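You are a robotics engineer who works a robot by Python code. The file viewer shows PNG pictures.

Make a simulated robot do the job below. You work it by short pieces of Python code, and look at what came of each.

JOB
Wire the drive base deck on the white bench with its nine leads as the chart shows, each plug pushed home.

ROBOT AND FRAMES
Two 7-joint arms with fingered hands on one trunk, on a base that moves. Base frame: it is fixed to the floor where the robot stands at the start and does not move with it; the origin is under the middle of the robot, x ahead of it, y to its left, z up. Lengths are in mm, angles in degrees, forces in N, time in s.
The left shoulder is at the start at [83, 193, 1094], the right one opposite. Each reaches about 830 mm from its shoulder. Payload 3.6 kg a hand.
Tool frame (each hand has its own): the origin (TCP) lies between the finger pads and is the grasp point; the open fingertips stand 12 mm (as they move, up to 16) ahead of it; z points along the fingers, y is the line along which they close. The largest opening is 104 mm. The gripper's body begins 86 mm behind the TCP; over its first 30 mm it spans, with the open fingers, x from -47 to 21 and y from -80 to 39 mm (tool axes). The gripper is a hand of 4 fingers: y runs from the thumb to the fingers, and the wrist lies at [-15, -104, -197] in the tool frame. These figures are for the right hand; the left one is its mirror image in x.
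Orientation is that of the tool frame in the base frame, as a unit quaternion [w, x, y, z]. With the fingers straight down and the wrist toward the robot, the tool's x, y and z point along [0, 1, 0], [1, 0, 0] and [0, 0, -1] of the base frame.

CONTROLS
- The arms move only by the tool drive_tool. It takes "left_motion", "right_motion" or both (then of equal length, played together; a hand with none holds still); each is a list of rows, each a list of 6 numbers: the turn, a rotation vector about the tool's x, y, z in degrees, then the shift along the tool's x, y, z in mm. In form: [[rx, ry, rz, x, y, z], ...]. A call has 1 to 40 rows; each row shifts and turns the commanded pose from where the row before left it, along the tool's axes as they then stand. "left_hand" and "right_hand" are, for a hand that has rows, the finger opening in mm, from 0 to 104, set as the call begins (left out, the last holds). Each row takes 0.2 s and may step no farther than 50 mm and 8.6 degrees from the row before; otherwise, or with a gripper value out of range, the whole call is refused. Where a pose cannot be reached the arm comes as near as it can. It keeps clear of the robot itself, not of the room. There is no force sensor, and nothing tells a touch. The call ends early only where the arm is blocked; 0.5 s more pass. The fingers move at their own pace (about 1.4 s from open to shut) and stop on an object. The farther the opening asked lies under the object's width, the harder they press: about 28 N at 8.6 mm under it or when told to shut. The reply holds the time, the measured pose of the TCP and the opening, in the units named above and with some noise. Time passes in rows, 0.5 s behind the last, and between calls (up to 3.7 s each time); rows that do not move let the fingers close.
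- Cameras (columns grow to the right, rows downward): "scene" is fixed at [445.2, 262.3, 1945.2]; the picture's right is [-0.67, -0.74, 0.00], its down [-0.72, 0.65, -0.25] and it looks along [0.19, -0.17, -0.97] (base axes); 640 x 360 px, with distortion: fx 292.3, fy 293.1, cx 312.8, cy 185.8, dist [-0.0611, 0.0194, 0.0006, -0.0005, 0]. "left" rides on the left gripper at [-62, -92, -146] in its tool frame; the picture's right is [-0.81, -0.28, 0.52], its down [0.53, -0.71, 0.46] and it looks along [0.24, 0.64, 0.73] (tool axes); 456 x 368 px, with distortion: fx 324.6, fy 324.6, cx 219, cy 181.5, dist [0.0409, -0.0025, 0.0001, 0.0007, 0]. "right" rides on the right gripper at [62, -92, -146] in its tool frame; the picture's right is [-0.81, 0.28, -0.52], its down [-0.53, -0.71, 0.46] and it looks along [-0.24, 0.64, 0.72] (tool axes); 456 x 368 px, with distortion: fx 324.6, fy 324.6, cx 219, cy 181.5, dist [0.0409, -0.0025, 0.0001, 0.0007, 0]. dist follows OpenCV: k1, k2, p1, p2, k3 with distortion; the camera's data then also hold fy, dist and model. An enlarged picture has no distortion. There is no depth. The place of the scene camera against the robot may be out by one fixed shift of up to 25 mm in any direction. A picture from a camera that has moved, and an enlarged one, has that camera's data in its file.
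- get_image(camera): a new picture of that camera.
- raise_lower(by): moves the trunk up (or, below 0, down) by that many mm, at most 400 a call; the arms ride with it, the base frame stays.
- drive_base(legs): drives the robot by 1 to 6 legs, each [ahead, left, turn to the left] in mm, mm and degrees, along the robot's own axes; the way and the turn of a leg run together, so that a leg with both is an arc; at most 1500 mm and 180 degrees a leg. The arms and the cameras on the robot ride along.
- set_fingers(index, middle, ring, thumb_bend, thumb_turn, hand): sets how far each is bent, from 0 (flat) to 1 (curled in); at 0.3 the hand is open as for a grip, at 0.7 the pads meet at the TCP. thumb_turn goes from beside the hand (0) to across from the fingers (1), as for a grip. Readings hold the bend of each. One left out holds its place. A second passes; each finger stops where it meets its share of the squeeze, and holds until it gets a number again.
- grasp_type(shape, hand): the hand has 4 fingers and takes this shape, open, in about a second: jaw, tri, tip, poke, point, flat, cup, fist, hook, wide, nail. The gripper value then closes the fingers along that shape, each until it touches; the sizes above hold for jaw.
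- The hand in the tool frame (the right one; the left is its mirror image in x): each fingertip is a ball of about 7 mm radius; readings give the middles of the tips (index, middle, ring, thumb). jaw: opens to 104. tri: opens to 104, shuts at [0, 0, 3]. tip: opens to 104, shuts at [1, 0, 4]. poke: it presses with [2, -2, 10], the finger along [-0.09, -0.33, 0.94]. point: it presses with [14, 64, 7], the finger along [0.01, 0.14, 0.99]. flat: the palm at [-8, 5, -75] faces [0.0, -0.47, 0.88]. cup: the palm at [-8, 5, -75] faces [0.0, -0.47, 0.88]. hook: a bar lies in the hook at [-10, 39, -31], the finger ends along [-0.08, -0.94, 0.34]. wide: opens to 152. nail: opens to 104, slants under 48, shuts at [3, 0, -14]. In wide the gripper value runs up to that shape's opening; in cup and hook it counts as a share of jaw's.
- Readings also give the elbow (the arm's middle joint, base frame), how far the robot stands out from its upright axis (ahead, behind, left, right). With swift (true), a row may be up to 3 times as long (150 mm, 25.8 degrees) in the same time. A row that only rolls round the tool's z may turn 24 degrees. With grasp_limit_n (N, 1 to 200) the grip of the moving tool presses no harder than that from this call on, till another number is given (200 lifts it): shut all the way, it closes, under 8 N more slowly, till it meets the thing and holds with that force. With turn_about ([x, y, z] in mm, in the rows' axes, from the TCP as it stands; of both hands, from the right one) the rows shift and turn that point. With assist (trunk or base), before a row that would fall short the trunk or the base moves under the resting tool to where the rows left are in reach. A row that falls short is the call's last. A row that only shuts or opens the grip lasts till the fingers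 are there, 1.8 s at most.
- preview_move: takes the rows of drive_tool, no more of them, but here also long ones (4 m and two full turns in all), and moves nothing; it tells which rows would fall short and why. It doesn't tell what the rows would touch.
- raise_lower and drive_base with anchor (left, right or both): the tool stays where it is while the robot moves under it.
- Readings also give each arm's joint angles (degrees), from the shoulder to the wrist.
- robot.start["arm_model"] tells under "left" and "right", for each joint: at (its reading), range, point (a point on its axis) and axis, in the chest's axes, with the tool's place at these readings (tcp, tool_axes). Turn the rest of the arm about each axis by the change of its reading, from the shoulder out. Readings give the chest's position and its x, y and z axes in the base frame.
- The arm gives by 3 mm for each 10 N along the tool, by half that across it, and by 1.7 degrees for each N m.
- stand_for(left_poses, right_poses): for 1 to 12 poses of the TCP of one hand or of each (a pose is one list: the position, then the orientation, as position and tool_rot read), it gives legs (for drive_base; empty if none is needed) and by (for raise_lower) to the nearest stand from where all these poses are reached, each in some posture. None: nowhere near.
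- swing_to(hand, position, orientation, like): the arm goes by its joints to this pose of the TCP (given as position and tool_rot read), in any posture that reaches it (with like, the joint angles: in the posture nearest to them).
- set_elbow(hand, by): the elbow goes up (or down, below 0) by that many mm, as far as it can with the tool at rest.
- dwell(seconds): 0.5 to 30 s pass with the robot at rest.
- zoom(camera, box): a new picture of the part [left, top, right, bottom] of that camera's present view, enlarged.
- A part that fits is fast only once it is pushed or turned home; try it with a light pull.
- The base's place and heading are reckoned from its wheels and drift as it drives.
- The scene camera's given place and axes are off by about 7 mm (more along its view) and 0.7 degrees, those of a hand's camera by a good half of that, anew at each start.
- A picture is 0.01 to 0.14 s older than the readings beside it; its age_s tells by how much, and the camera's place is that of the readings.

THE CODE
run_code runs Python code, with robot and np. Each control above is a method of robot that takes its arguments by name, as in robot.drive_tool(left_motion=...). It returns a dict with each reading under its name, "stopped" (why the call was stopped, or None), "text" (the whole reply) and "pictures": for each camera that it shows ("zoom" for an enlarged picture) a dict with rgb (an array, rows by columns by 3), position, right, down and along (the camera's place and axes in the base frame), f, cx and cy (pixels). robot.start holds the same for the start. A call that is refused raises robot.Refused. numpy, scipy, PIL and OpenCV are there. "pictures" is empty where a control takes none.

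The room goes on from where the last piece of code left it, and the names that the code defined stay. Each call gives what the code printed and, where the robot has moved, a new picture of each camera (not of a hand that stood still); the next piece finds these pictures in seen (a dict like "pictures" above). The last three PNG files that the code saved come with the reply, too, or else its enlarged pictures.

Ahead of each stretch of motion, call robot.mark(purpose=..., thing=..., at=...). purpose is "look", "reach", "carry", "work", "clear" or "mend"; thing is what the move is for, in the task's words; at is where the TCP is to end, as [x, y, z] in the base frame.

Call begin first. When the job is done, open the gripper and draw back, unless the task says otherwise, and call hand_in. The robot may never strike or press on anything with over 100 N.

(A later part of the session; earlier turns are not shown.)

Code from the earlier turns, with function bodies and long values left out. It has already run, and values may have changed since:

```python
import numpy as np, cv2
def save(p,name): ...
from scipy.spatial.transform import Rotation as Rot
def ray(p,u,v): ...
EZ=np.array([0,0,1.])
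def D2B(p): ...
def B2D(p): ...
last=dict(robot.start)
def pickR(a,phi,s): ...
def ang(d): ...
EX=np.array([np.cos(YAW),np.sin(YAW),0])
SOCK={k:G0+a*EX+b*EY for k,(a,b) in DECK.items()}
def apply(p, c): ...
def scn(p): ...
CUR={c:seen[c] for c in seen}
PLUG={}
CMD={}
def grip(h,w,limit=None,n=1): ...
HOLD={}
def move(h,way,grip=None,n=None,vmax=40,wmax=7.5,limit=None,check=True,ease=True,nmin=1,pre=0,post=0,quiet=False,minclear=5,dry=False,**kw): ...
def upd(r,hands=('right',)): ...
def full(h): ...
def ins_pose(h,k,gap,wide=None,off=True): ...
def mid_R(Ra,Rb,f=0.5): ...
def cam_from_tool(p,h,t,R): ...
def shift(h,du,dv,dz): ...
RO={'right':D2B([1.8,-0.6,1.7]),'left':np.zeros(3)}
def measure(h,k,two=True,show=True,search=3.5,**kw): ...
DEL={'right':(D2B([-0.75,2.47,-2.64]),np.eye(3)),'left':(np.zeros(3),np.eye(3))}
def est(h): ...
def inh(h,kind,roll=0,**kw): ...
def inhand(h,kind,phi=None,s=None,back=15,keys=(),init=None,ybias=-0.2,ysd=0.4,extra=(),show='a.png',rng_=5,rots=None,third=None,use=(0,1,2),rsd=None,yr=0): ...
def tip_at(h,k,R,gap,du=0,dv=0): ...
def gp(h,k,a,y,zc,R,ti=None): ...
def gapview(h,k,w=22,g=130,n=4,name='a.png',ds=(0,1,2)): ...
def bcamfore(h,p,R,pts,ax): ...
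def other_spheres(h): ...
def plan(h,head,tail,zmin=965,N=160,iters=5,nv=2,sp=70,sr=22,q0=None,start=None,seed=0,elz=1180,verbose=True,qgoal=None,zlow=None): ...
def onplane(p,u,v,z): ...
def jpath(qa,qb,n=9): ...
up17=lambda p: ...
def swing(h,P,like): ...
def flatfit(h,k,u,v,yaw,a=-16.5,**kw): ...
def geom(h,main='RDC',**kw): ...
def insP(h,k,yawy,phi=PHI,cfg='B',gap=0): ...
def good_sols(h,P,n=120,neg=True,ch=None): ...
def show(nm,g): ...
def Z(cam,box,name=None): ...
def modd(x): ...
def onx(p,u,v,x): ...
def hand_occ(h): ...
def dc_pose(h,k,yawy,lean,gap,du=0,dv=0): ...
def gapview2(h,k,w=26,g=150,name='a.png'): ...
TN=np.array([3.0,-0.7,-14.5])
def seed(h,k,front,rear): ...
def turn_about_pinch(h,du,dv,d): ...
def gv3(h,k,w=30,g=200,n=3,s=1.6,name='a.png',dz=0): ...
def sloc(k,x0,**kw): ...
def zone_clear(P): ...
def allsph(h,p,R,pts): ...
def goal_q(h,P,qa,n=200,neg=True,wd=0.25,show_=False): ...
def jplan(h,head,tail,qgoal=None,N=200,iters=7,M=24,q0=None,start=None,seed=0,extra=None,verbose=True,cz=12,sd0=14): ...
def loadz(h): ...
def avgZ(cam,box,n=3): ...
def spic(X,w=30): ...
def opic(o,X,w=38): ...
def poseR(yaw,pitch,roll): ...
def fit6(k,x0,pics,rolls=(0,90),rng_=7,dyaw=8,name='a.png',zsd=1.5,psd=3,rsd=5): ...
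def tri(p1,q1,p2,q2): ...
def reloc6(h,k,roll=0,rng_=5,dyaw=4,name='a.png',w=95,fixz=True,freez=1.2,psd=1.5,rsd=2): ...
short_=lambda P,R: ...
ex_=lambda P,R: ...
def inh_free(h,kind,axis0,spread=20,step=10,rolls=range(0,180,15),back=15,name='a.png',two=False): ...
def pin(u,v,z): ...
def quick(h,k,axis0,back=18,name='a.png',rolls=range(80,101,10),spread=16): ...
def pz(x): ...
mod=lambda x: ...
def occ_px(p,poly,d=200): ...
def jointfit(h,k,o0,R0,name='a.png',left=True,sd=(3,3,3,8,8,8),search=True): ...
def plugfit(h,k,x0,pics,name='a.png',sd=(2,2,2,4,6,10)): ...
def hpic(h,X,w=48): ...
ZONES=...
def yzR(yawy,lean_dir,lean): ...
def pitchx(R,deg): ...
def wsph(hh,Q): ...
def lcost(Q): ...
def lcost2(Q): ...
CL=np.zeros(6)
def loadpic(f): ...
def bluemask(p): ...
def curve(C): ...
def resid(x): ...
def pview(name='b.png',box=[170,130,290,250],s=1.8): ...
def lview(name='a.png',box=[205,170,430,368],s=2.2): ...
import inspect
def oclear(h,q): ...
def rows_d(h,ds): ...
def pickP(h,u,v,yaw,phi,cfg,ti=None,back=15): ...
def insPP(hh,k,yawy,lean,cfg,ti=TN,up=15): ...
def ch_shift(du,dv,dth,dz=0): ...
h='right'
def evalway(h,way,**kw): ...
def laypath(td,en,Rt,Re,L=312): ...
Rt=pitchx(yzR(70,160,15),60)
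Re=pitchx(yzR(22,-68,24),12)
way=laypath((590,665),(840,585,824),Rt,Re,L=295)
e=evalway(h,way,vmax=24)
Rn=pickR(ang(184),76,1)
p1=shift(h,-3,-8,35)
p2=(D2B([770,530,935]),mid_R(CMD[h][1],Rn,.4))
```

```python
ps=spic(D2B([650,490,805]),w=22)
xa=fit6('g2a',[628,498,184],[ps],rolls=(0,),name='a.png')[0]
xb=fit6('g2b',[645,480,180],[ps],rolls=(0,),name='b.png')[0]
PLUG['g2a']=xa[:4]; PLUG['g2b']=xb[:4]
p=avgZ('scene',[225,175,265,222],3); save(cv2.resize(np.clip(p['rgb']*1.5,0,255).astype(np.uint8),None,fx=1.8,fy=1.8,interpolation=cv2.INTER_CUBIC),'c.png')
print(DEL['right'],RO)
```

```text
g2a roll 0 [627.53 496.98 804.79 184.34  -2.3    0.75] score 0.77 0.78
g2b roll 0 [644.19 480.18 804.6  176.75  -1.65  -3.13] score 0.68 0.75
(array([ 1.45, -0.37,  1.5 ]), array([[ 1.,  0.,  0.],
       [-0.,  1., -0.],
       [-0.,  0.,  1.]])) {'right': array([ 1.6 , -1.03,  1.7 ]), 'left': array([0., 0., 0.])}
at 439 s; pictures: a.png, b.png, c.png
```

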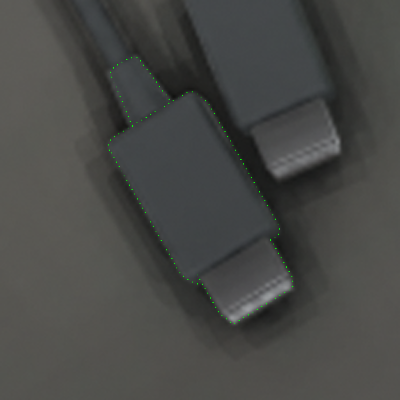

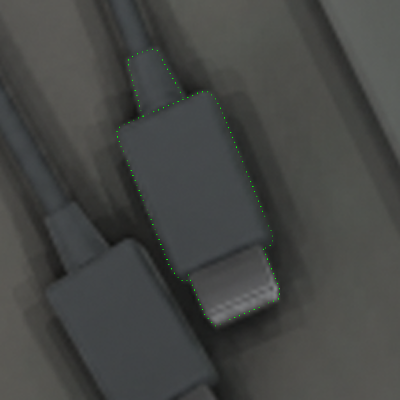

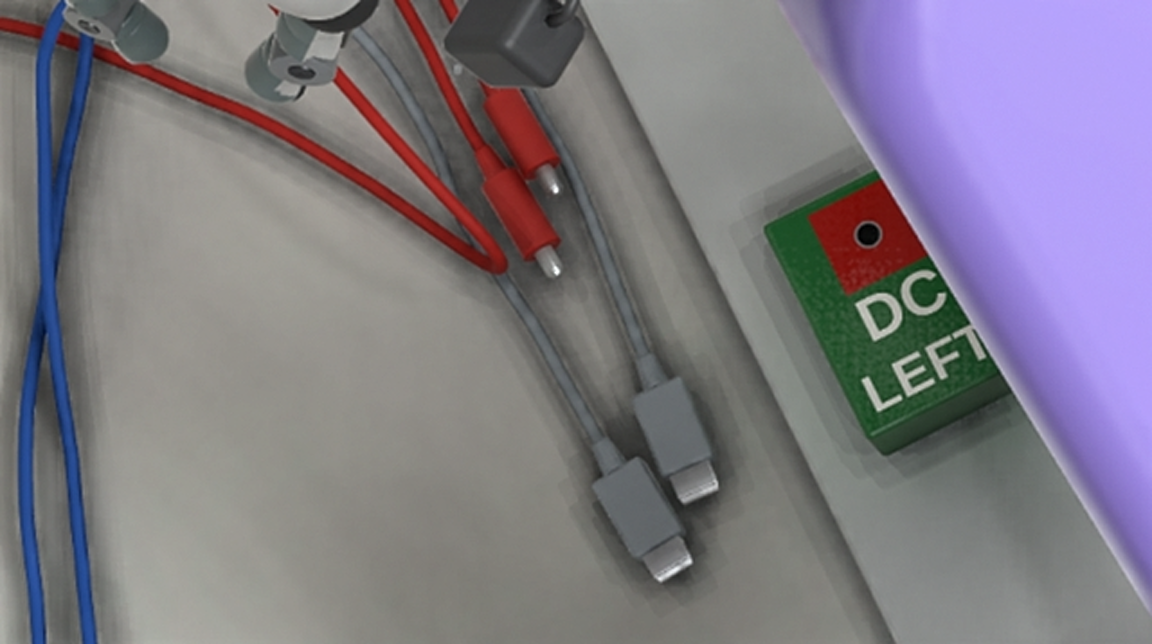

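```python
h='right'; k='g2b'
Rn=pickR(ang(PLUG[k][3]),74,1)
hov=gp(h,k,-22,-8,48,Rn,ti=TN)
way=[(D2B([715,485,895]),mid_R(CMD[h][1],Rn,.6)),hov]
print(evalway(h,way))
robot.mark(purpose='reach',thing='grey USB lead, first plug',at=gp(h,k,-15,0,7.3,Rn,ti=TN)[0].round().tolist())
r=robot.grasp_type(shape='nail',hand=h); upd(r,hands=(h,))
r=move(h,way,grip=12,vmax=25,post=1)
print(last['right_fingertips'],last['right_bend'])
reloc6(h,k,0,name='a.png'); pview('b.png',box=[215,165,285,230])
```

```text
{'n': 7, 'err': np.float64(0.0), 'clear': 45, 'marg': 36, 'q6': 29, 'oc': 140, 'cam': 0, 'dq': 13, 'end': array([  86.,   13., -104.,   85.,   93.,  -35.,  -13.])}
t=439.6 stopped=None | right uvz=[773.36 529.33 936.4 ] w=96.8 tips=[[0.7, 56.7, 3.6], [-0.3, -59.1, 1.6]] q=[92, 14, -95, 89, 52, -35, 53] elbow=[ 684.  102. 1156.]
right rows 8 max err 0.0 min clear 45 (sphere 9) min margin 37 end [  86.   14. -104.   85.   93.  -35.  -13.] elbow [ 673.  100. 1125.]
t=442.8 stopped=None | right uvz=[661.55 471.73 832.1 ] w=13.7 tips=[[2.9, 13.2, -13.7], [1.8, -16.3, -16.0]] q=[88, 13, -106, 85, 95, -33, -12] elbow=[ 676.  103. 1134.]
  read-cmd [-1.59  0.02  0.17] ang 0.40
[[2.9, 13.2, -13.7], [-8.0, -3.2, -47.1], [-24.7, -8.5, -55.9], [1.8, -16.3, -16.0]] [0.74, 0.93, 0.95, 0.5, 1.0]
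g2b [646.42 478.13 806.08 176.27   0.21  -1.37] dz 1.26 +- 0.48 score 0.97 0.94 tips(a,left,up) [-19.47  -7.98  45.95 -21.41  21.51  47.86]
at 443 s; pictures: scene, right, a.png, b.png
```

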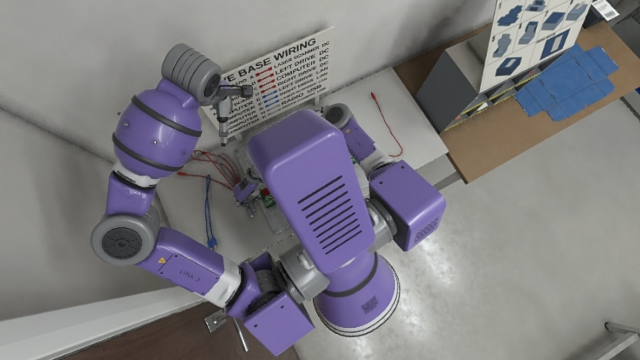

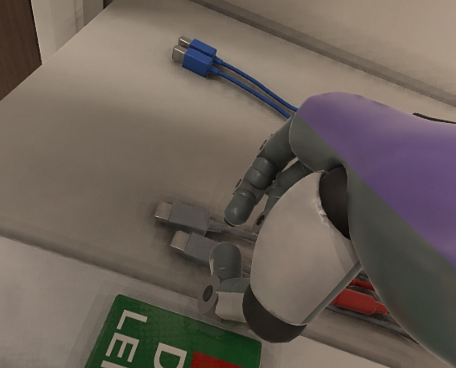

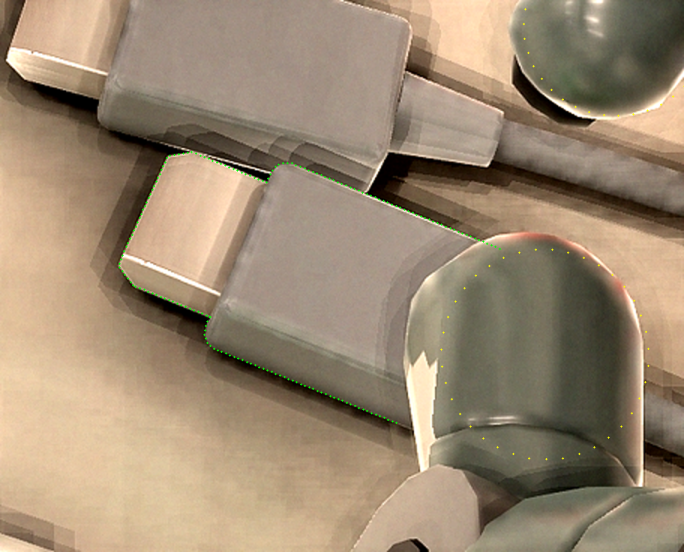

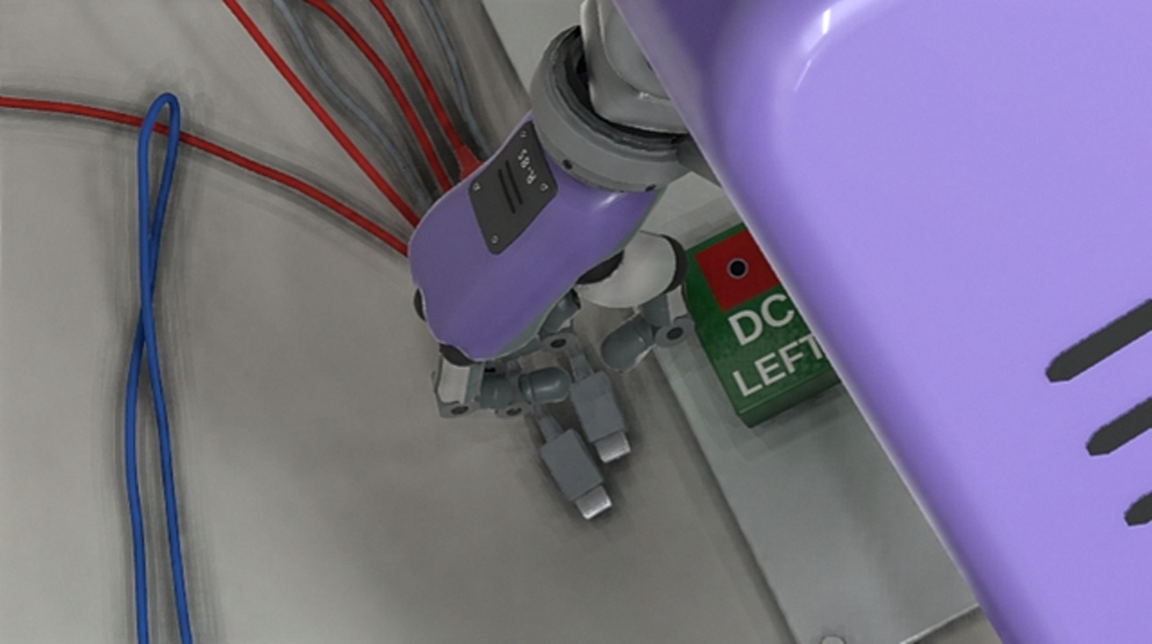

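```python
pl=apply(CUR['left'],CL); 
def tri(rs):
    A=np.zeros((3,3)); b=np.zeros(3)
    for o,d in rs: d=d/np.linalg.norm(d); M=np.eye(3)-np.outer(d,d); A+=M; b+=M@o
    X=np.linalg.solve(A,b); return B2D(X),[round(np.linalg.norm(np.cross(X-o,d/np.linalg.norm(d))),1) for o,d in rs]
psc=scn(full('scene')); o=np.array(psc['position'])
print(tri([(o,D2B([722,506,803])-o),(np.array(pl['position']),ray(pl,320,266.5) if not isinstance(ray(pl,320,266.5),tuple) else ray(pl,320,266.5)[1])]))
tt,Rt=est(h); p=cam_from_tool(Z(h,[60,230,300,368]),h,tt,Rt); save(np.clip(p['rgb']*1.5,0,255).astype(np.uint8),'a.png')
pf=cam_from_tool(full(h),h,tt,Rt)
print(onplane(pf,120,294,839),onplane(pf,262,338,839))
```

```text
(array([724.7 , 504.62, 789.14]), [np.float64(3.5), np.float64(3.5)])
[624.27 426.66 839.  ] [691.31 428.16 839.  ]
at 443 s; pictures: a.png
```

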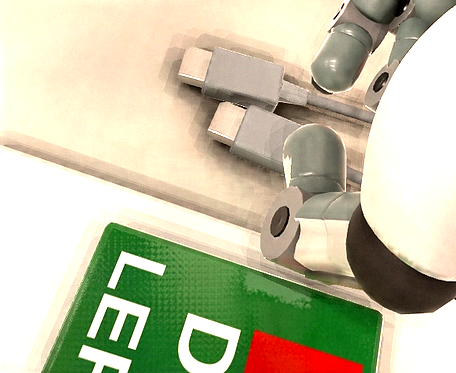

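```python
h='right'; k='g2b'; print(B2D(CMD[h][0]), last['right_gripper_width'], PLUG[k], DEL[h][0])
Rn=pickR(ang(PLUG[k][3]),74,1)
w=[gp(h,k,-36,1.5,26,Rn,ti=TN),gp(h,k,-36.5,1.5,15,Rn,ti=TN)]
print(evalway(h,w))
r=move(h,w,grip=5,vmax=12,post=1,minclear=-50)
print(last['right_fingertips'])
x=reloc6(h,k,0,name='a.png',w=130); pview('b.png',box=[225,175,275,222])
```

```text
[663.13 471.71 831.93] 13.7 [646.42 478.13 804.82 176.27] [ 1.45 -0.37  0.24]
Traceback (most recent call last):
  File "code355", line 4, in <module>
    print(evalway(h,w))
          ~~~~~~~^^^^^
  File "code347", line 4, in evalway
    return dict(n=len(o),err=round(max(x[1] for x in o),1),clear=round(min(x[2] for x in o)),marg=round(np.minimum(Q-A.lo,A.hi-Q).min()),q6=round(np.abs(Q[:,5]).min()),oc=round(min(oclear(h,q) for q in Q[::2])),cam=int(bad),dq=round(np.abs(np.diff(Q,axis=0)).max()),end=Q[-1].round())
                                                                                                                                                                                                                                         ~~~~~~~~~~~~~~~~~~~~~~~~~~~~~^^
ValueError: zero-size array to reduction operation maximum which has no identity
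at 443 s; pictures: none, as the robot has not moved
```

```python
robot.mark(purpose='reach',thing='grey USB lead, first plug',at=w[-1][0].round().tolist())
r=move(h,w,grip=5,vmax=12,post=1,minclear=-50)
print(last['right_fingertips'])
x=reloc6(h,k,0,name='a.png',w=130); pview('b.png',box=[225,175,275,222])
```

```text
right rows 5 max err 0.0 min clear 26 (sphere 8) min margin 33 end [  81.   10. -101.   75.   97.  -36.  -22.] elbow [ 662.  117. 1102.]
t=444.1 stopped=None | right uvz=[680.67 478.06 799.7 ] w=4.3 tips=[[3.0, 8.8, -13.2], [2.2, -9.6, -15.7]] q=[83, 10, -103, 74, 99, -35, -23] elbow=[ 664.  121. 1104.]
  read-cmd [ 0.3   0.04 -0.49] ang 0.12
[[3.0, 8.8, -13.2], [-8.5, -3.7, -47.1], [-24.1, -7.3, -55.1], [2.2, -9.6, -15.7]]
g2b [644.6  478.12 806.02 176.68  -1.47   1.46] dz 1.20 +- 0.34 score 0.90 0.77 tips(a,left,up) [-38.04 -10.85  12.55 -39.36   7.56  14.73]
at 447 s; pictures: scene, right, a.png, b.png
```

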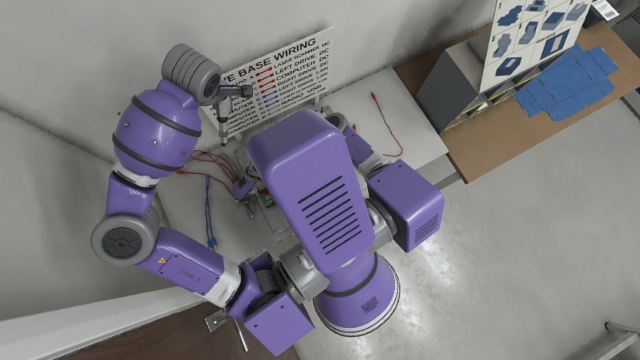

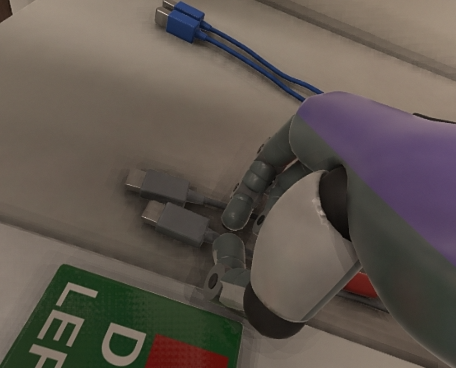

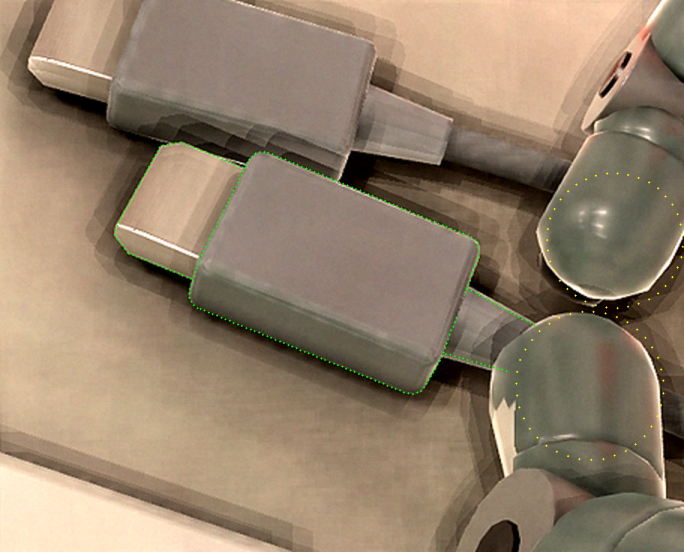

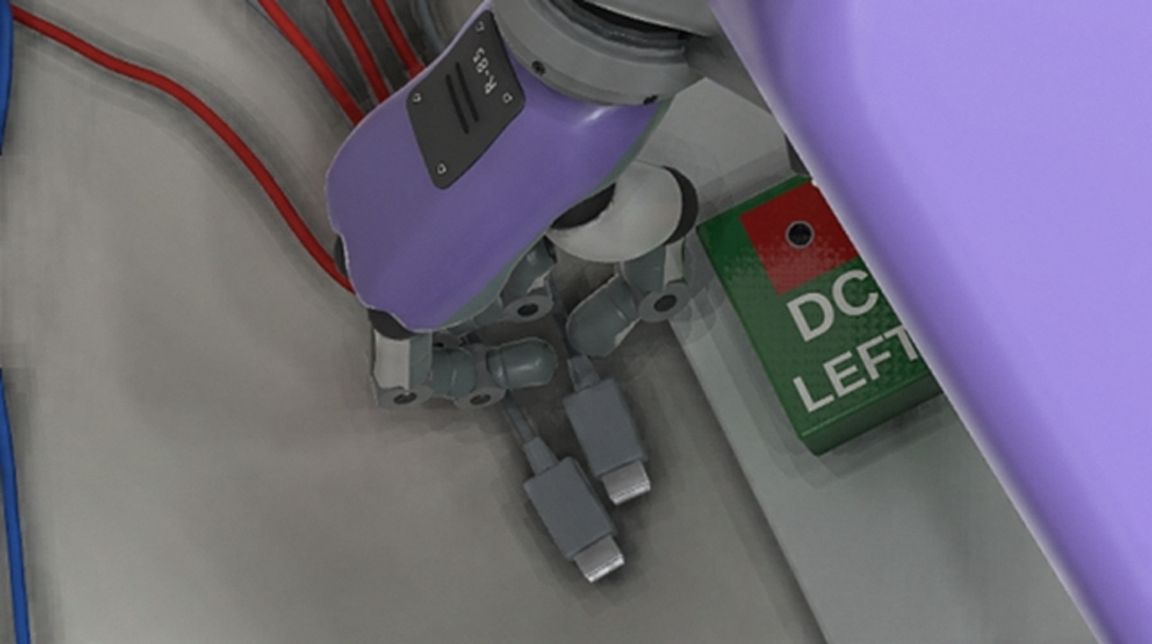

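```python
w=[gp(h,k,-37,0,8.6,Rn,ti=TN),gp(h,k,-37,14,8.4,Rn,ti=TN)]
robot.mark(purpose='reach',thing='grey USB lead, first plug (make room for the fingers)',at=w[-1][0].round().tolist())
r=move(h,w[:1],n=1,minclear=-50)
r=move(h,w[1:],n=3,minclear=-50)
r=move(h,[gp(h,k,-37,16,8.8,Rn,ti=TN)],n=2,grip=22,post=1,minclear=-50)
print(last['right_fingertips'])
save(cv2.resize(np.clip(Z(h,[110,150,290,300])['rgb']*1.6,0,255).astype(np.uint8),None,fx=1.8,fy=1.8),'a.png'); pview('b.png',box=[225,175,275,222])
```

```text
right rows 1 max err 0.0 min clear 21 (sphere 8) min margin 33 end [  82.   10. -103.   74.   98.  -35.  -23.] elbow [ 663.  118. 1103.]
t=447.7 stopped=None | right uvz=[681.57 478.6  795.3 ] w=5.0 tips=[[4.0, 9.5, -13.8], [1.6, -9.1, -15.1]] q=[83, 10, -105, 74, 100, -34, -23] elbow=[ 668.  125. 1109.]
  read-cmd [2.59 1.85 0.31] ang 0.42
right rows 3 max err 0.0 min clear 23 (sphere 8) min margin 31 end [  81.    8. -102.   71.   99.  -35.  -24.] elbow [ 661.  132. 1102.]
t=449.6 stopped=None | right uvz=[680.24 490.24 794.9 ] w=7.0 tips=[[4.0, 8.8, -14.1], [1.2, -11.5, -14.8]] q=[82, 7, -104, 71, 101, -34, -24] elbow=[ 661.  135. 1104.]
  read-cmd [ 0.36 -0.49  0.11] ang 0.26
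right rows 2 max err 0.0 min clear 28 (sphere 9) min margin 30 end [  82.    7. -103.   71.   99.  -35.  -24.] elbow [ 661.  134. 1103.]
t=450.4 stopped=None | right uvz=[679.96 492.95 796.4 ] w=21.8 tips=[[3.3, 18.8, -13.1], [1.6, -18.9, -15.1]] q=[83, 7, -104, 71, 100, -34, -24] elbow=[ 663.  132. 1109.]
  read-cmd [-0.06  0.23  1.21] ang 0.30
[[3.3, 18.8, -13.1], [-8.5, -3.7, -47.1], [-24.1, -7.3, -55.1], [1.6, -18.9, -15.1]]
at 451 s; pictures: scene, right, a.png, b.png
```

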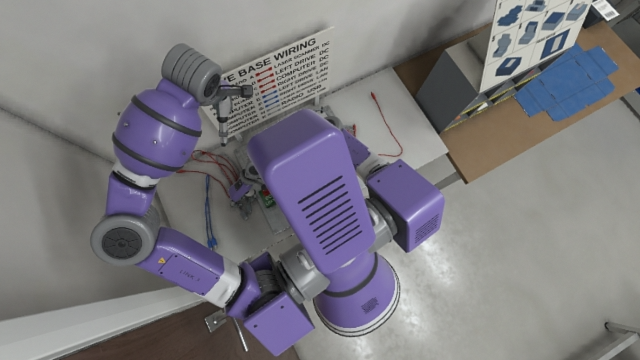

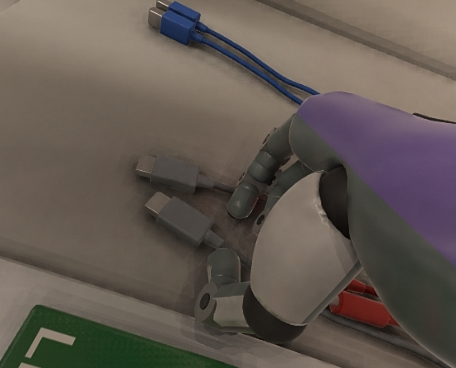

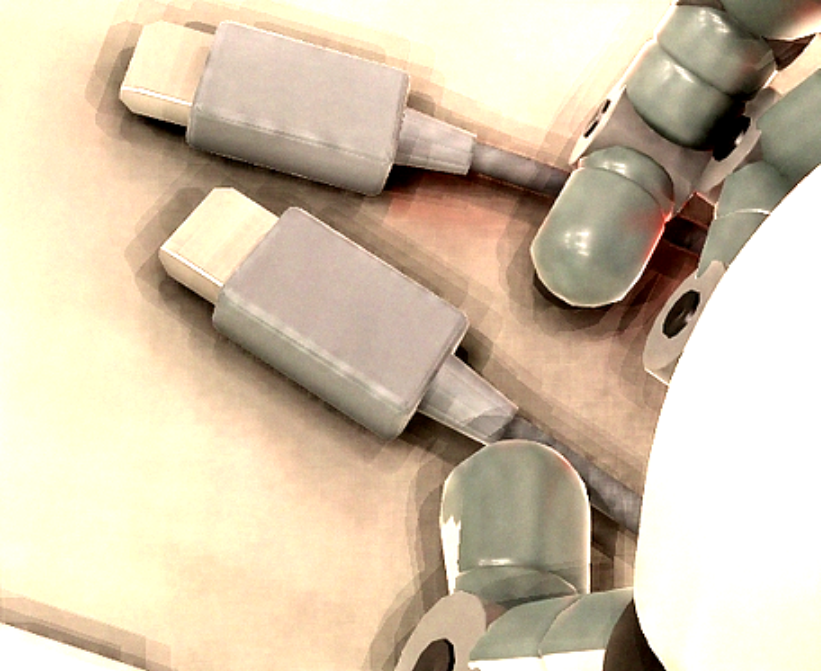

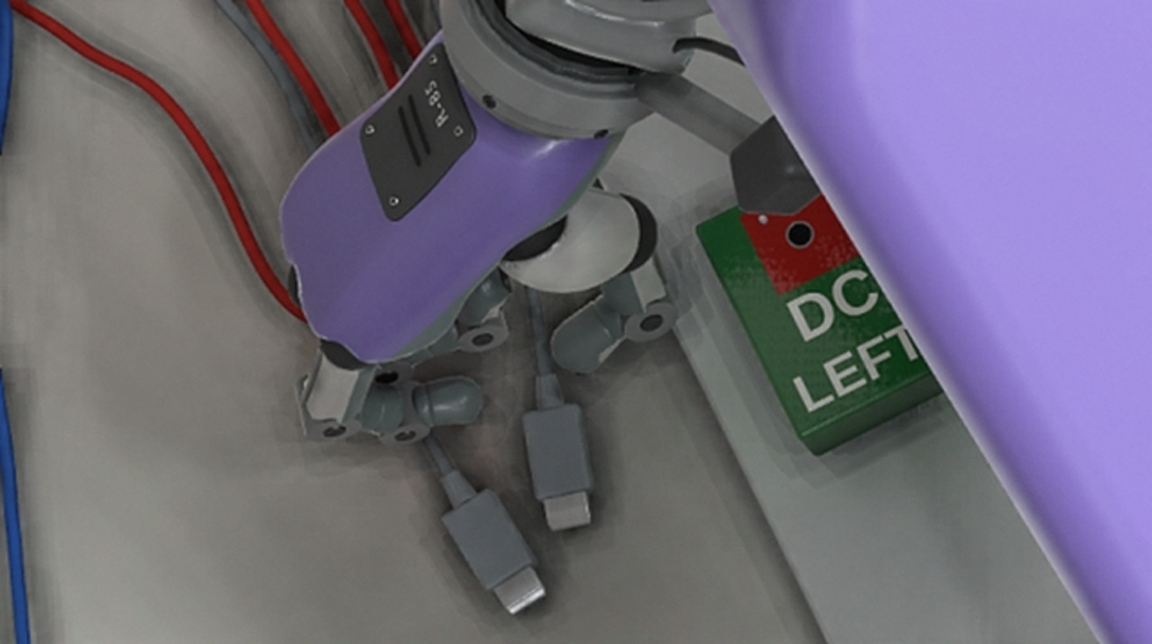

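```python
seed(h,k,(164,205),(206,233))
x=reloc6(h,k,0,name='a.png',w=130,rng_=6,dyaw=8)
ps=spic(D2B([650,500,805]),w=22); xb=fit6('g2b',[x[0],x[1],x[3]],[ps],rolls=(0,),name='b.png')[0]; print(DEL[h][0])
```

```text
seed [643.94 496.68 804.82 163.11]
g2b [644.74 494.65 804.98 164.67  -0.74   1.42] dz 0.16 +- 0.30 score 0.85 0.79 tips(a,left,up) [-32.63 -26.36   7.38 -42.35  10.13   8.83]
g2b roll 0 [644.21 497.38 804.76 164.3    0.03  -3.64] score 0.69 0.77
[ 1.45 -0.37 -1.11]
at 451 s; pictures: a.png, b.png
```

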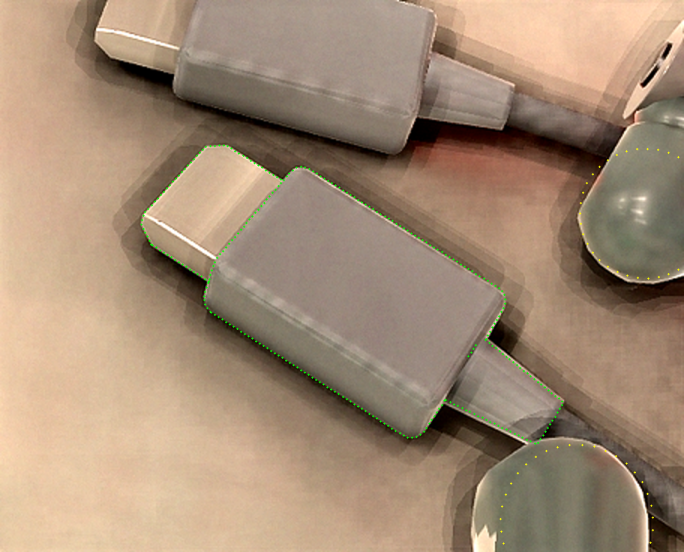

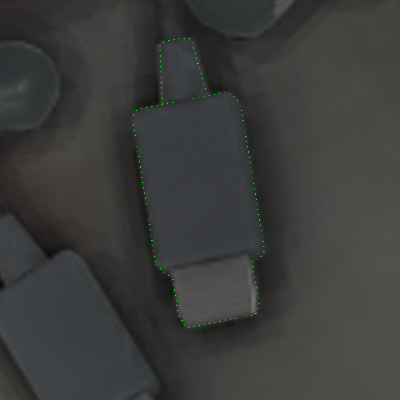

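```python
Rn=pitchx(pickR(ang(PLUG[k][3]),72,1),2.5)
w=[gp(h,k,-33,0.3,8.8,Rn,ti=TN),gp(h,k,-15.5,-0.3,8.4,Rn,ti=TN)]
robot.mark(purpose='reach',thing='grey USB lead, first plug',at=w[-1][0].round().tolist())
r=move(h,w,vmax=8,minclear=-50)
x=reloc6(h,k,0,name='a.png',w=130,rng_=4,dyaw=6); pview('b.png',box=[225,180,275,227])
```

```text
right rows 6 max err 0.0 min clear 18 (sphere 8) min margin 31 end [  81.   12. -106.   83.   76.  -25.   10.] elbow [ 660.  106. 1100.]
t=452.3 stopped=None | right uvz=[658.91 492.11 797.7 ] w=22.0 tips=[[2.7, 18.6, -14.3], [1.6, -18.9, -15.1]] q=[86, 11, -112, 83, 78, -20, 12] elbow=[ 672.  117. 1117.]
  read-cmd [2.02 0.13 2.68] ang 0.38
g2b [643.21 495.15 803.69 163.76  -0.6    1.  ] dz -1.13 +- 0.26 score 0.98 0.84 tips(a,left,up) [-17.28 -19.19  10.04 -18.66  18.29   8.9 ]
at 452 s; pictures: scene, right, a.png, b.png
```

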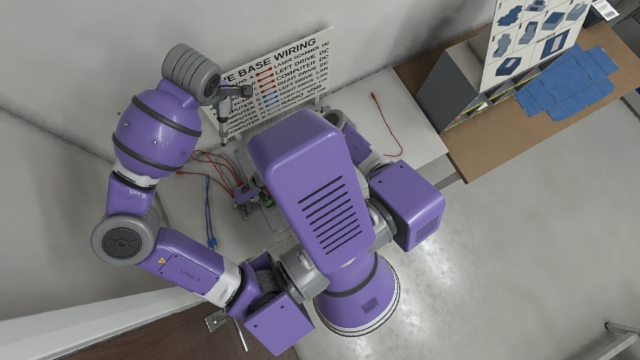

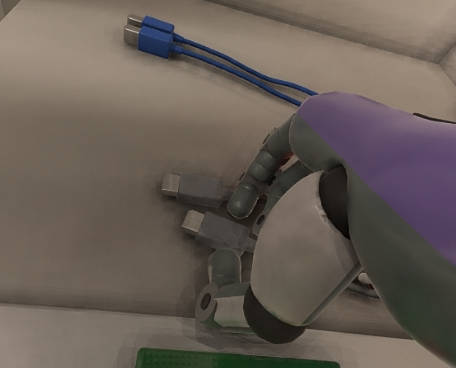

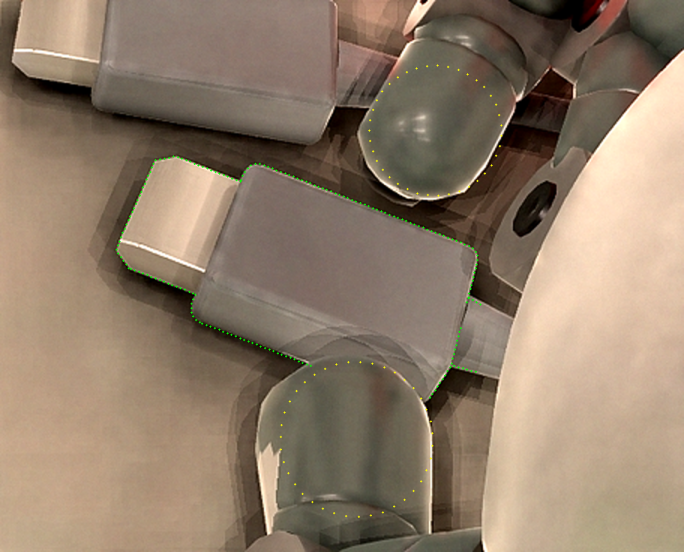

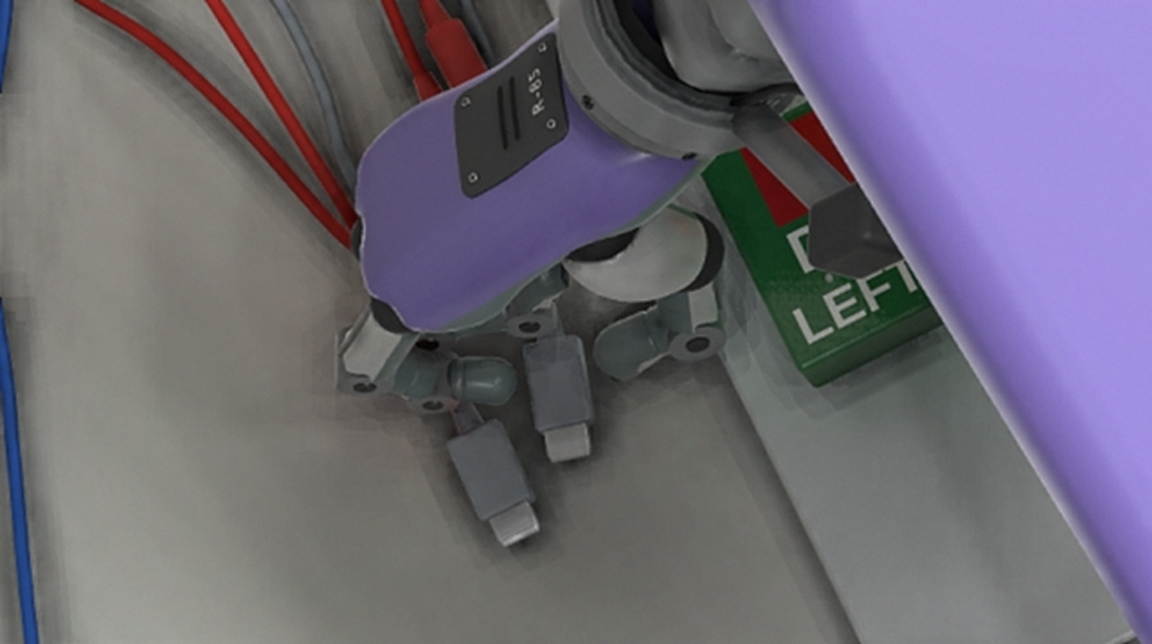

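```python
P=gp(h,k,-15,0,6.6,Rn,ti=TN); print(B2D(P[0]-CMD[h][0]))
r=move(h,[P],n=1,minclear=-50)
x=reloc6(h,k,0,name='a.png',w=130,rng_=3,dyaw=4)
r=grip(h,0,limit=6); print(last['right_fingertips'])
x=reloc6(h,k,0,name='a.png',w=130,rng_=4,dyaw=6,fixz=False,freez=2,psd=4,rsd=6); pview('b.png',box=[225,180,275,227])
```

```text
[-1.99  0.69 -2.92]
right rows 1 max err 0.0 min clear 17 (sphere 8) min margin 34 end [  84.   11. -111.   83.   77.  -21.   12.] elbow [ 667.  113. 1111.]
t=453.0 stopped=None | right uvz=[656.14 493.67 795.6 ] w=21.9 tips=[[2.9, 17.8, -13.7], [2.7, -18.0, -14.5]] q=[85, 10, -112, 83, 77, -20, 13] elbow=[ 667.  116. 1117.]
  read-cmd [1.23 1.   3.49] ang 0.45
g2b [643.6  493.72 803.55 163.96  -0.96   0.91] dz -1.28 +- 0.36 score 0.95 0.89 tips(a,left,up) [-14.09 -19.74   7.85 -14.5   16.06   7.07]
t=454.5 stopped=None | right uvz=[656.41 492.19 792.9 ] w=13.2 tips=[[3.1, 13.1, -13.9], [3.2, -14.3, -16.0]] q=[85, 11, -112, 83, 77, -20, 13] elbow=[ 669.  114. 1116.]
[[3.1, 13.1, -13.9], [-8.4, -4.0, -51.8], [-24.4, -6.8, -60.1], [3.2, -14.3, -16.0]]
g2b [643.91 493.33 806.14 166.24  -1.04  -0.33] dz 1.32 +- 0.71 score 0.95 0.83 tips(a,left,up) [-14.16 -14.77   6.59 -13.59  12.69   7.48]
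at 455 s; pictures: scene, right, a.png, b.png
```

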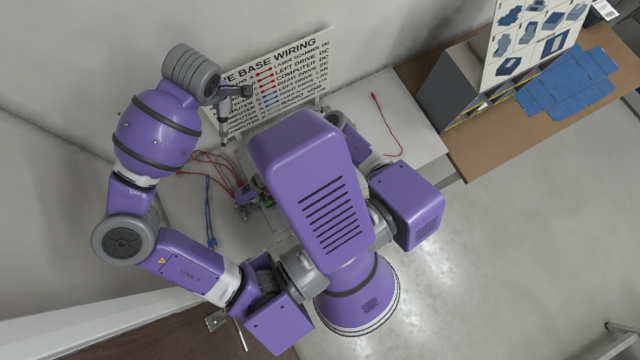

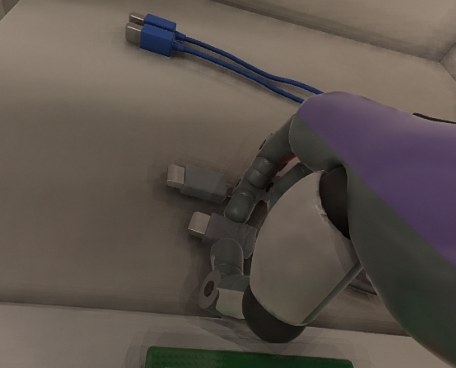

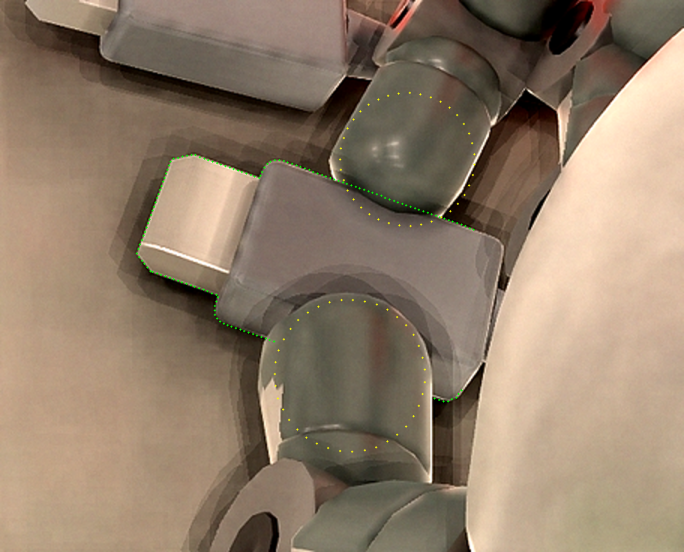

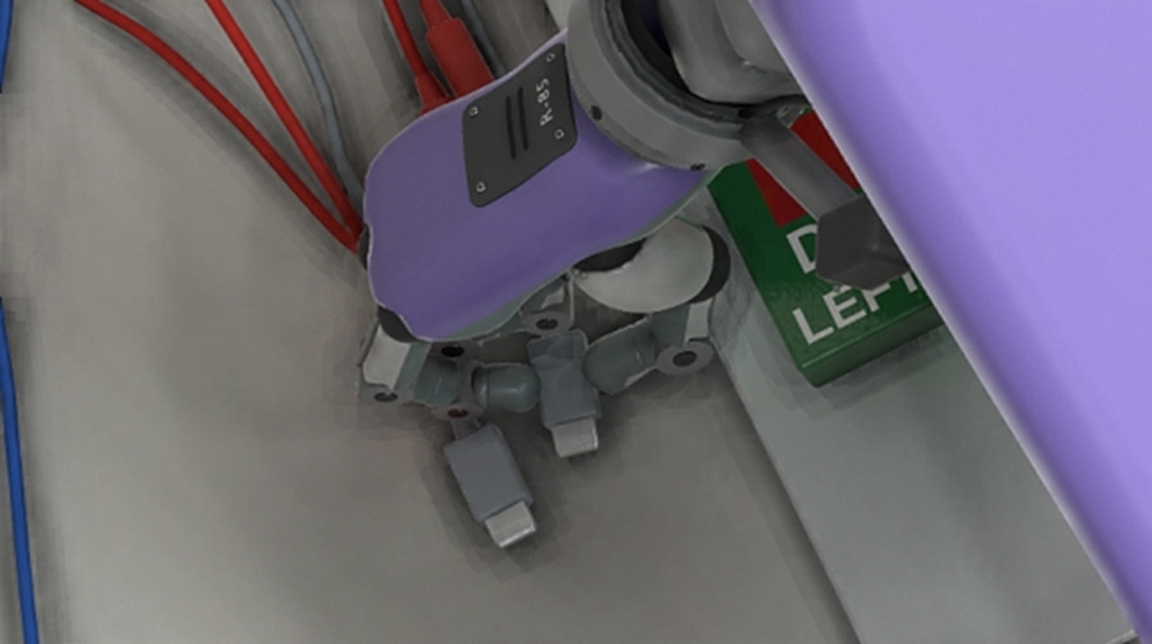

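```python
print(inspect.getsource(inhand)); 
robot.mark(purpose='carry',thing='grey USB lead, first plug to DEPTH CAMERA USB',at=(SOCK['DUSB']+EZ*25).round().tolist())
r=move(h,[shift(h,0,0,30)],n=4,limit=10,pre=1,ease=False,minclear=-50); print(last['right_fingertips'])
x=inh(h,'usb',0,phi=72,back=14); print(x)
```

```text
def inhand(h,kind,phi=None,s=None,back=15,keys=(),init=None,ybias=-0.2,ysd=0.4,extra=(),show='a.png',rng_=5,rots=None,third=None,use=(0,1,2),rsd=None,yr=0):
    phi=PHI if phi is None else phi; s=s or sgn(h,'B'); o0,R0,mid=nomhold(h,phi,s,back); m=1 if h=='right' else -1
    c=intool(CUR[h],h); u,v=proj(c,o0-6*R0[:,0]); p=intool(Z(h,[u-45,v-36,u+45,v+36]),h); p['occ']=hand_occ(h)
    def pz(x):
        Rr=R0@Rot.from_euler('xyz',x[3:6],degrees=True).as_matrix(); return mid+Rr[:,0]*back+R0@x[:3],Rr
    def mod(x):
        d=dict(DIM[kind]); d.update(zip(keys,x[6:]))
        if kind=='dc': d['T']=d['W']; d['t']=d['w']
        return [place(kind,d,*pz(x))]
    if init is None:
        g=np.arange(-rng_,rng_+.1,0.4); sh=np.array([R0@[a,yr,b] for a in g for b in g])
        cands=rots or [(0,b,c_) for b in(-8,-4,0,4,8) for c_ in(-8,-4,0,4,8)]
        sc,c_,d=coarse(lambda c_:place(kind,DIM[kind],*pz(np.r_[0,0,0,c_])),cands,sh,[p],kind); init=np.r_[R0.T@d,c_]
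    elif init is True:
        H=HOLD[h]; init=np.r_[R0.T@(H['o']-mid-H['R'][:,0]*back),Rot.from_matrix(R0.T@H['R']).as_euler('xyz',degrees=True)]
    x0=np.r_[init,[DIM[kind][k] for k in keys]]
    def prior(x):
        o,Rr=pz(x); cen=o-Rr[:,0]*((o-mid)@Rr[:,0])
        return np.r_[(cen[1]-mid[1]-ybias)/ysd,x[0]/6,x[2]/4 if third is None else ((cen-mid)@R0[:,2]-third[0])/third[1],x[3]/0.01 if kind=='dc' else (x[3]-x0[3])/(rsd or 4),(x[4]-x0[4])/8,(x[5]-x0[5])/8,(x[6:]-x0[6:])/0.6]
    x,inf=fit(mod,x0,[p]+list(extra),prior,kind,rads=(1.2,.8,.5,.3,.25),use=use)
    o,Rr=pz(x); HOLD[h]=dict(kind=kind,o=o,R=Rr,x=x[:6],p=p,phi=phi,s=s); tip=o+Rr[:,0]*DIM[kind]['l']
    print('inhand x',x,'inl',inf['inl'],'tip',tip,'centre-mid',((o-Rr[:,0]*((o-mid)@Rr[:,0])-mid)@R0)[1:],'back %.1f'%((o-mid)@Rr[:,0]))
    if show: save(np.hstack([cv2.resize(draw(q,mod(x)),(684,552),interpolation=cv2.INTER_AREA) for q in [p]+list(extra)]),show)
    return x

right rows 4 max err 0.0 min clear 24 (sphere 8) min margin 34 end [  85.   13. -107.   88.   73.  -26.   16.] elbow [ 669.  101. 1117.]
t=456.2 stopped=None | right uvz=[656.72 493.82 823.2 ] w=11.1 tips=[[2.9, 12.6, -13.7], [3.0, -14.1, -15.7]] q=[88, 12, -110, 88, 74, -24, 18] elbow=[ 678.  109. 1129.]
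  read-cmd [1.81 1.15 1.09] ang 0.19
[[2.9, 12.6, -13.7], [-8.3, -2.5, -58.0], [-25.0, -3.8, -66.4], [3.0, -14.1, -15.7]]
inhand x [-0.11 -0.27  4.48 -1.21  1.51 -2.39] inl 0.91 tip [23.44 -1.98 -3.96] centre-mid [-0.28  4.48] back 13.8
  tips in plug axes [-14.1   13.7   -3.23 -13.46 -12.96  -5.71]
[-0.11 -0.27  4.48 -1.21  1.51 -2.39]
at 456 s; pictures: scene, right, a.png
```

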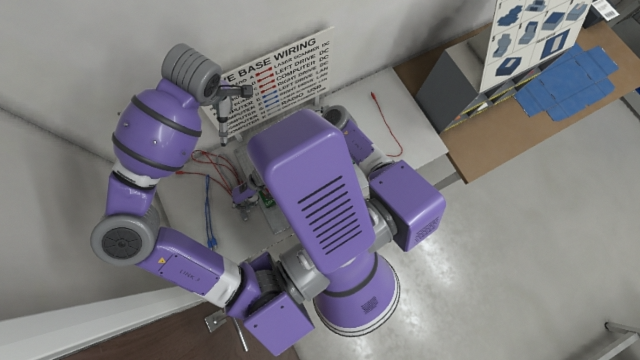

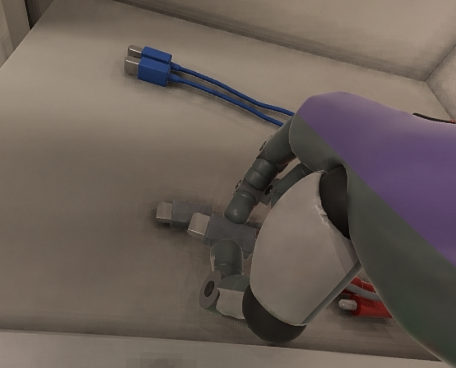

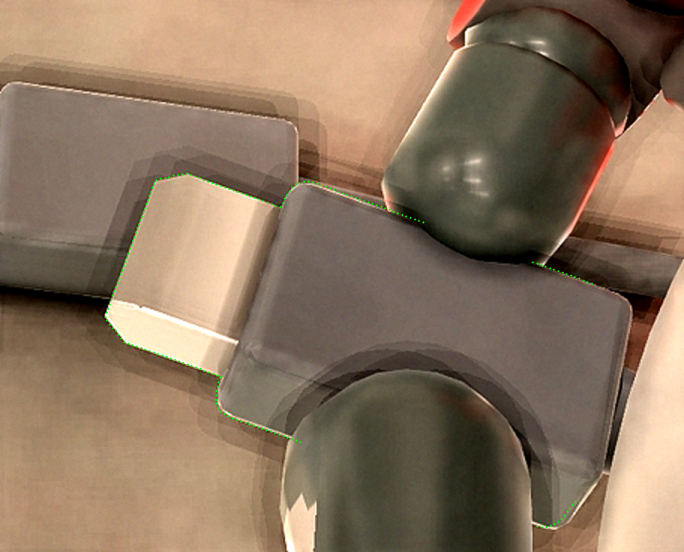

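```python
print(ZONES)
def slant_pose(h,k,lean,gap,wide=None,du=0,dv=0):
    """plug's wide side along `wide`, tool leaning by `lean`: the plug is slanted in its thin direction"""
    t,R=ins_pose(h,k,gap,EX if wide is None else wide,off=False); H=HOLD[h]; wv=R@H['R'][:,1]
    cur=np.degrees(np.arccos(-(R[:,2]-wv*(R[:,2]@wv))[2]/np.linalg.norm(R[:,2]-wv*(R[:,2]@wv))))
    best=min([Rot.from_rotvec(wv*np.radians(s*(cur-lean))).as_matrix()@R for s in(1,-1)],key=lambda Q:abs(np.degrees(np.arccos(-Q[2,2]))-lean))
    return tip_at(h,k,best,gap,du,dv)
for lean in [54,57,60,63]:
    P=slant_pose(h,'DUSB',lean,-9); show('lean %d'%lean,good_sols(h,P,n=60)); print(B2D(P[0]),B2D(P[1]@HOLD[h]['R'][:,0]),B2D(P[1][:,1]),'cam',B2D(P[0]+P[1]@[62,-92,-146]))
```

```text
[([570, -40, 0], [850, 120, 935]), ([570, 100, 0], [625, 175, 935]), ([755, 100, 0], [830, 260, 935]), ([660, 100, 0], [700, 180, 935]), ([850, 0, 0], [890, 120, 915])]
   lean 54 [ 51.   1. -47.  68. -40. -96.  28.] m19 cl15 el[564. 148. 997.]
[867.43 202.35 845.46] [ 0.    0.33 -0.94] [ 1.   -0.03  0.04] cam [779.08 359.73 877.85]
   lean 57 [ 49.  -2. -43.  65. -47. -94.  26.] m21 cl10 el[556. 164. 995.]
[867.43 203.25 846.33] [ 0.    0.28 -0.96] [ 1.   -0.03  0.04] cam [779.1  362.12 870.43]
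   lean 60 --
[867.43 204.19 847.15] [ 0.    0.23 -0.97] [ 1.   -0.03  0.04] cam [779.12 364.11 862.9 ]
   lean 63 --
[867.43 205.17 847.92] [ 0.    0.18 -0.98] [ 1.   -0.03  0.04] cam [779.14 365.71 855.27]
at 456 s; pictures: none, as the robot has not moved
```

```python
K_='DUSB'; LEAN=56
tail=[slant_pose(h,K_,LEAN,45),slant_pose(h,K_,LEAN,14)]
head=[shift(h,6,2,45)]
way=jplan(h,head,tail,extra=short_,iters=8)
print(evalway(h,way,vmax=30)); print(np.array([B2D(p[0]) for p in way]).round())
```

```text
cost 37.8 pen(marg,sing,clear,cords,other,body,cam) [0. 0. 0. 0. 0. 0. 0.] from [  91.   14. -106.   93.   75.  -28.   20.] to [ 47.  -4. -35.  76. -53. -96.  14.]
{'n': 24, 'err': np.float64(0.0), 'clear': 15, 'marg': 12, 'q6': 25, 'oc': 108, 'cam': 0, 'dq': 8, 'end': array([  95.,    6., -122.,   71.,   38., -100.,   72.])}
[[661. 495. 867.]
 [707. 504. 905.]
 [733. 501. 924.]
 [746. 496. 929.]
 [750. 492. 928.]
 [750. 491. 927.]
 [751. 489. 929.]
 [756. 485. 935.]
 [768. 473. 942.]
 [789. 446. 946.]
 [818. 396. 942.]
 [849. 318. 927.]
 [867. 203. 900.]
 [867. 203. 869.]]
at 456 s; pictures: none, as the robot has not moved
```

```python
r=move(h,way,vmax=30,post=1); print(last['right_fingertips'],last['right_gripper_width'])
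e=measure(h,K_,two=False)
save(cv2.resize(full('left')['rgb'],None,fx=2,fy=2,interpolation=cv2.INTER_CUBIC),'c.png')
```

```text
right rows 24 max err 0.0 min clear 15 (sphere 9) min margin 12 end [  95.    6. -122.   71.   38. -100.   72.] elbow [ 685.  142. 1159.]
t=461.5 stopped=None | right uvz=[867.   203.16 868.7 ] w=11.3 tips=[[4.3, 11.9, -14.1], [3.0, -14.1, -15.7]] q=[90, 8, -114, 71, 29, -104, 68] elbow=[ 679.  129. 1142.]
  read-cmd [-0.43  0.21 -0.35] ang 0.32
[[4.3, 11.9, -14.1], [-8.3, -2.5, -58.0], [-25.0, -3.8, -66.4], [3.0, -14.1, -15.7]] 11.3
deck: true-cmd [ 1.73 -0.52  2.1 ] true-read [ 2.16 -0.74  2.45] rot [ 0.01  0.2  -0.01] [] sd [0.1  0.32 0.12] DUSB:48/48,29/32 RUSB:39/48,11/32
  TIP rel DUSB [ 0.31 -0.57 14.75] front z 23.29 tilt u,v 0.2 17.1 yaw -0.2
inhand x [-1.29 -0.09  4.46 -0.11  3.43 -4.54] inl 0.91 tip [24.15 -3.09 -5.06] centre-mid [-0.21  4.37] back 13.5
  TIP rel DUSB [-0.75  0.77 14.74] front z 23.18 tilt u,v -1.9 19.0 yaw -0.6
at 462 s; pictures: scene, right, a.png, c.png
```

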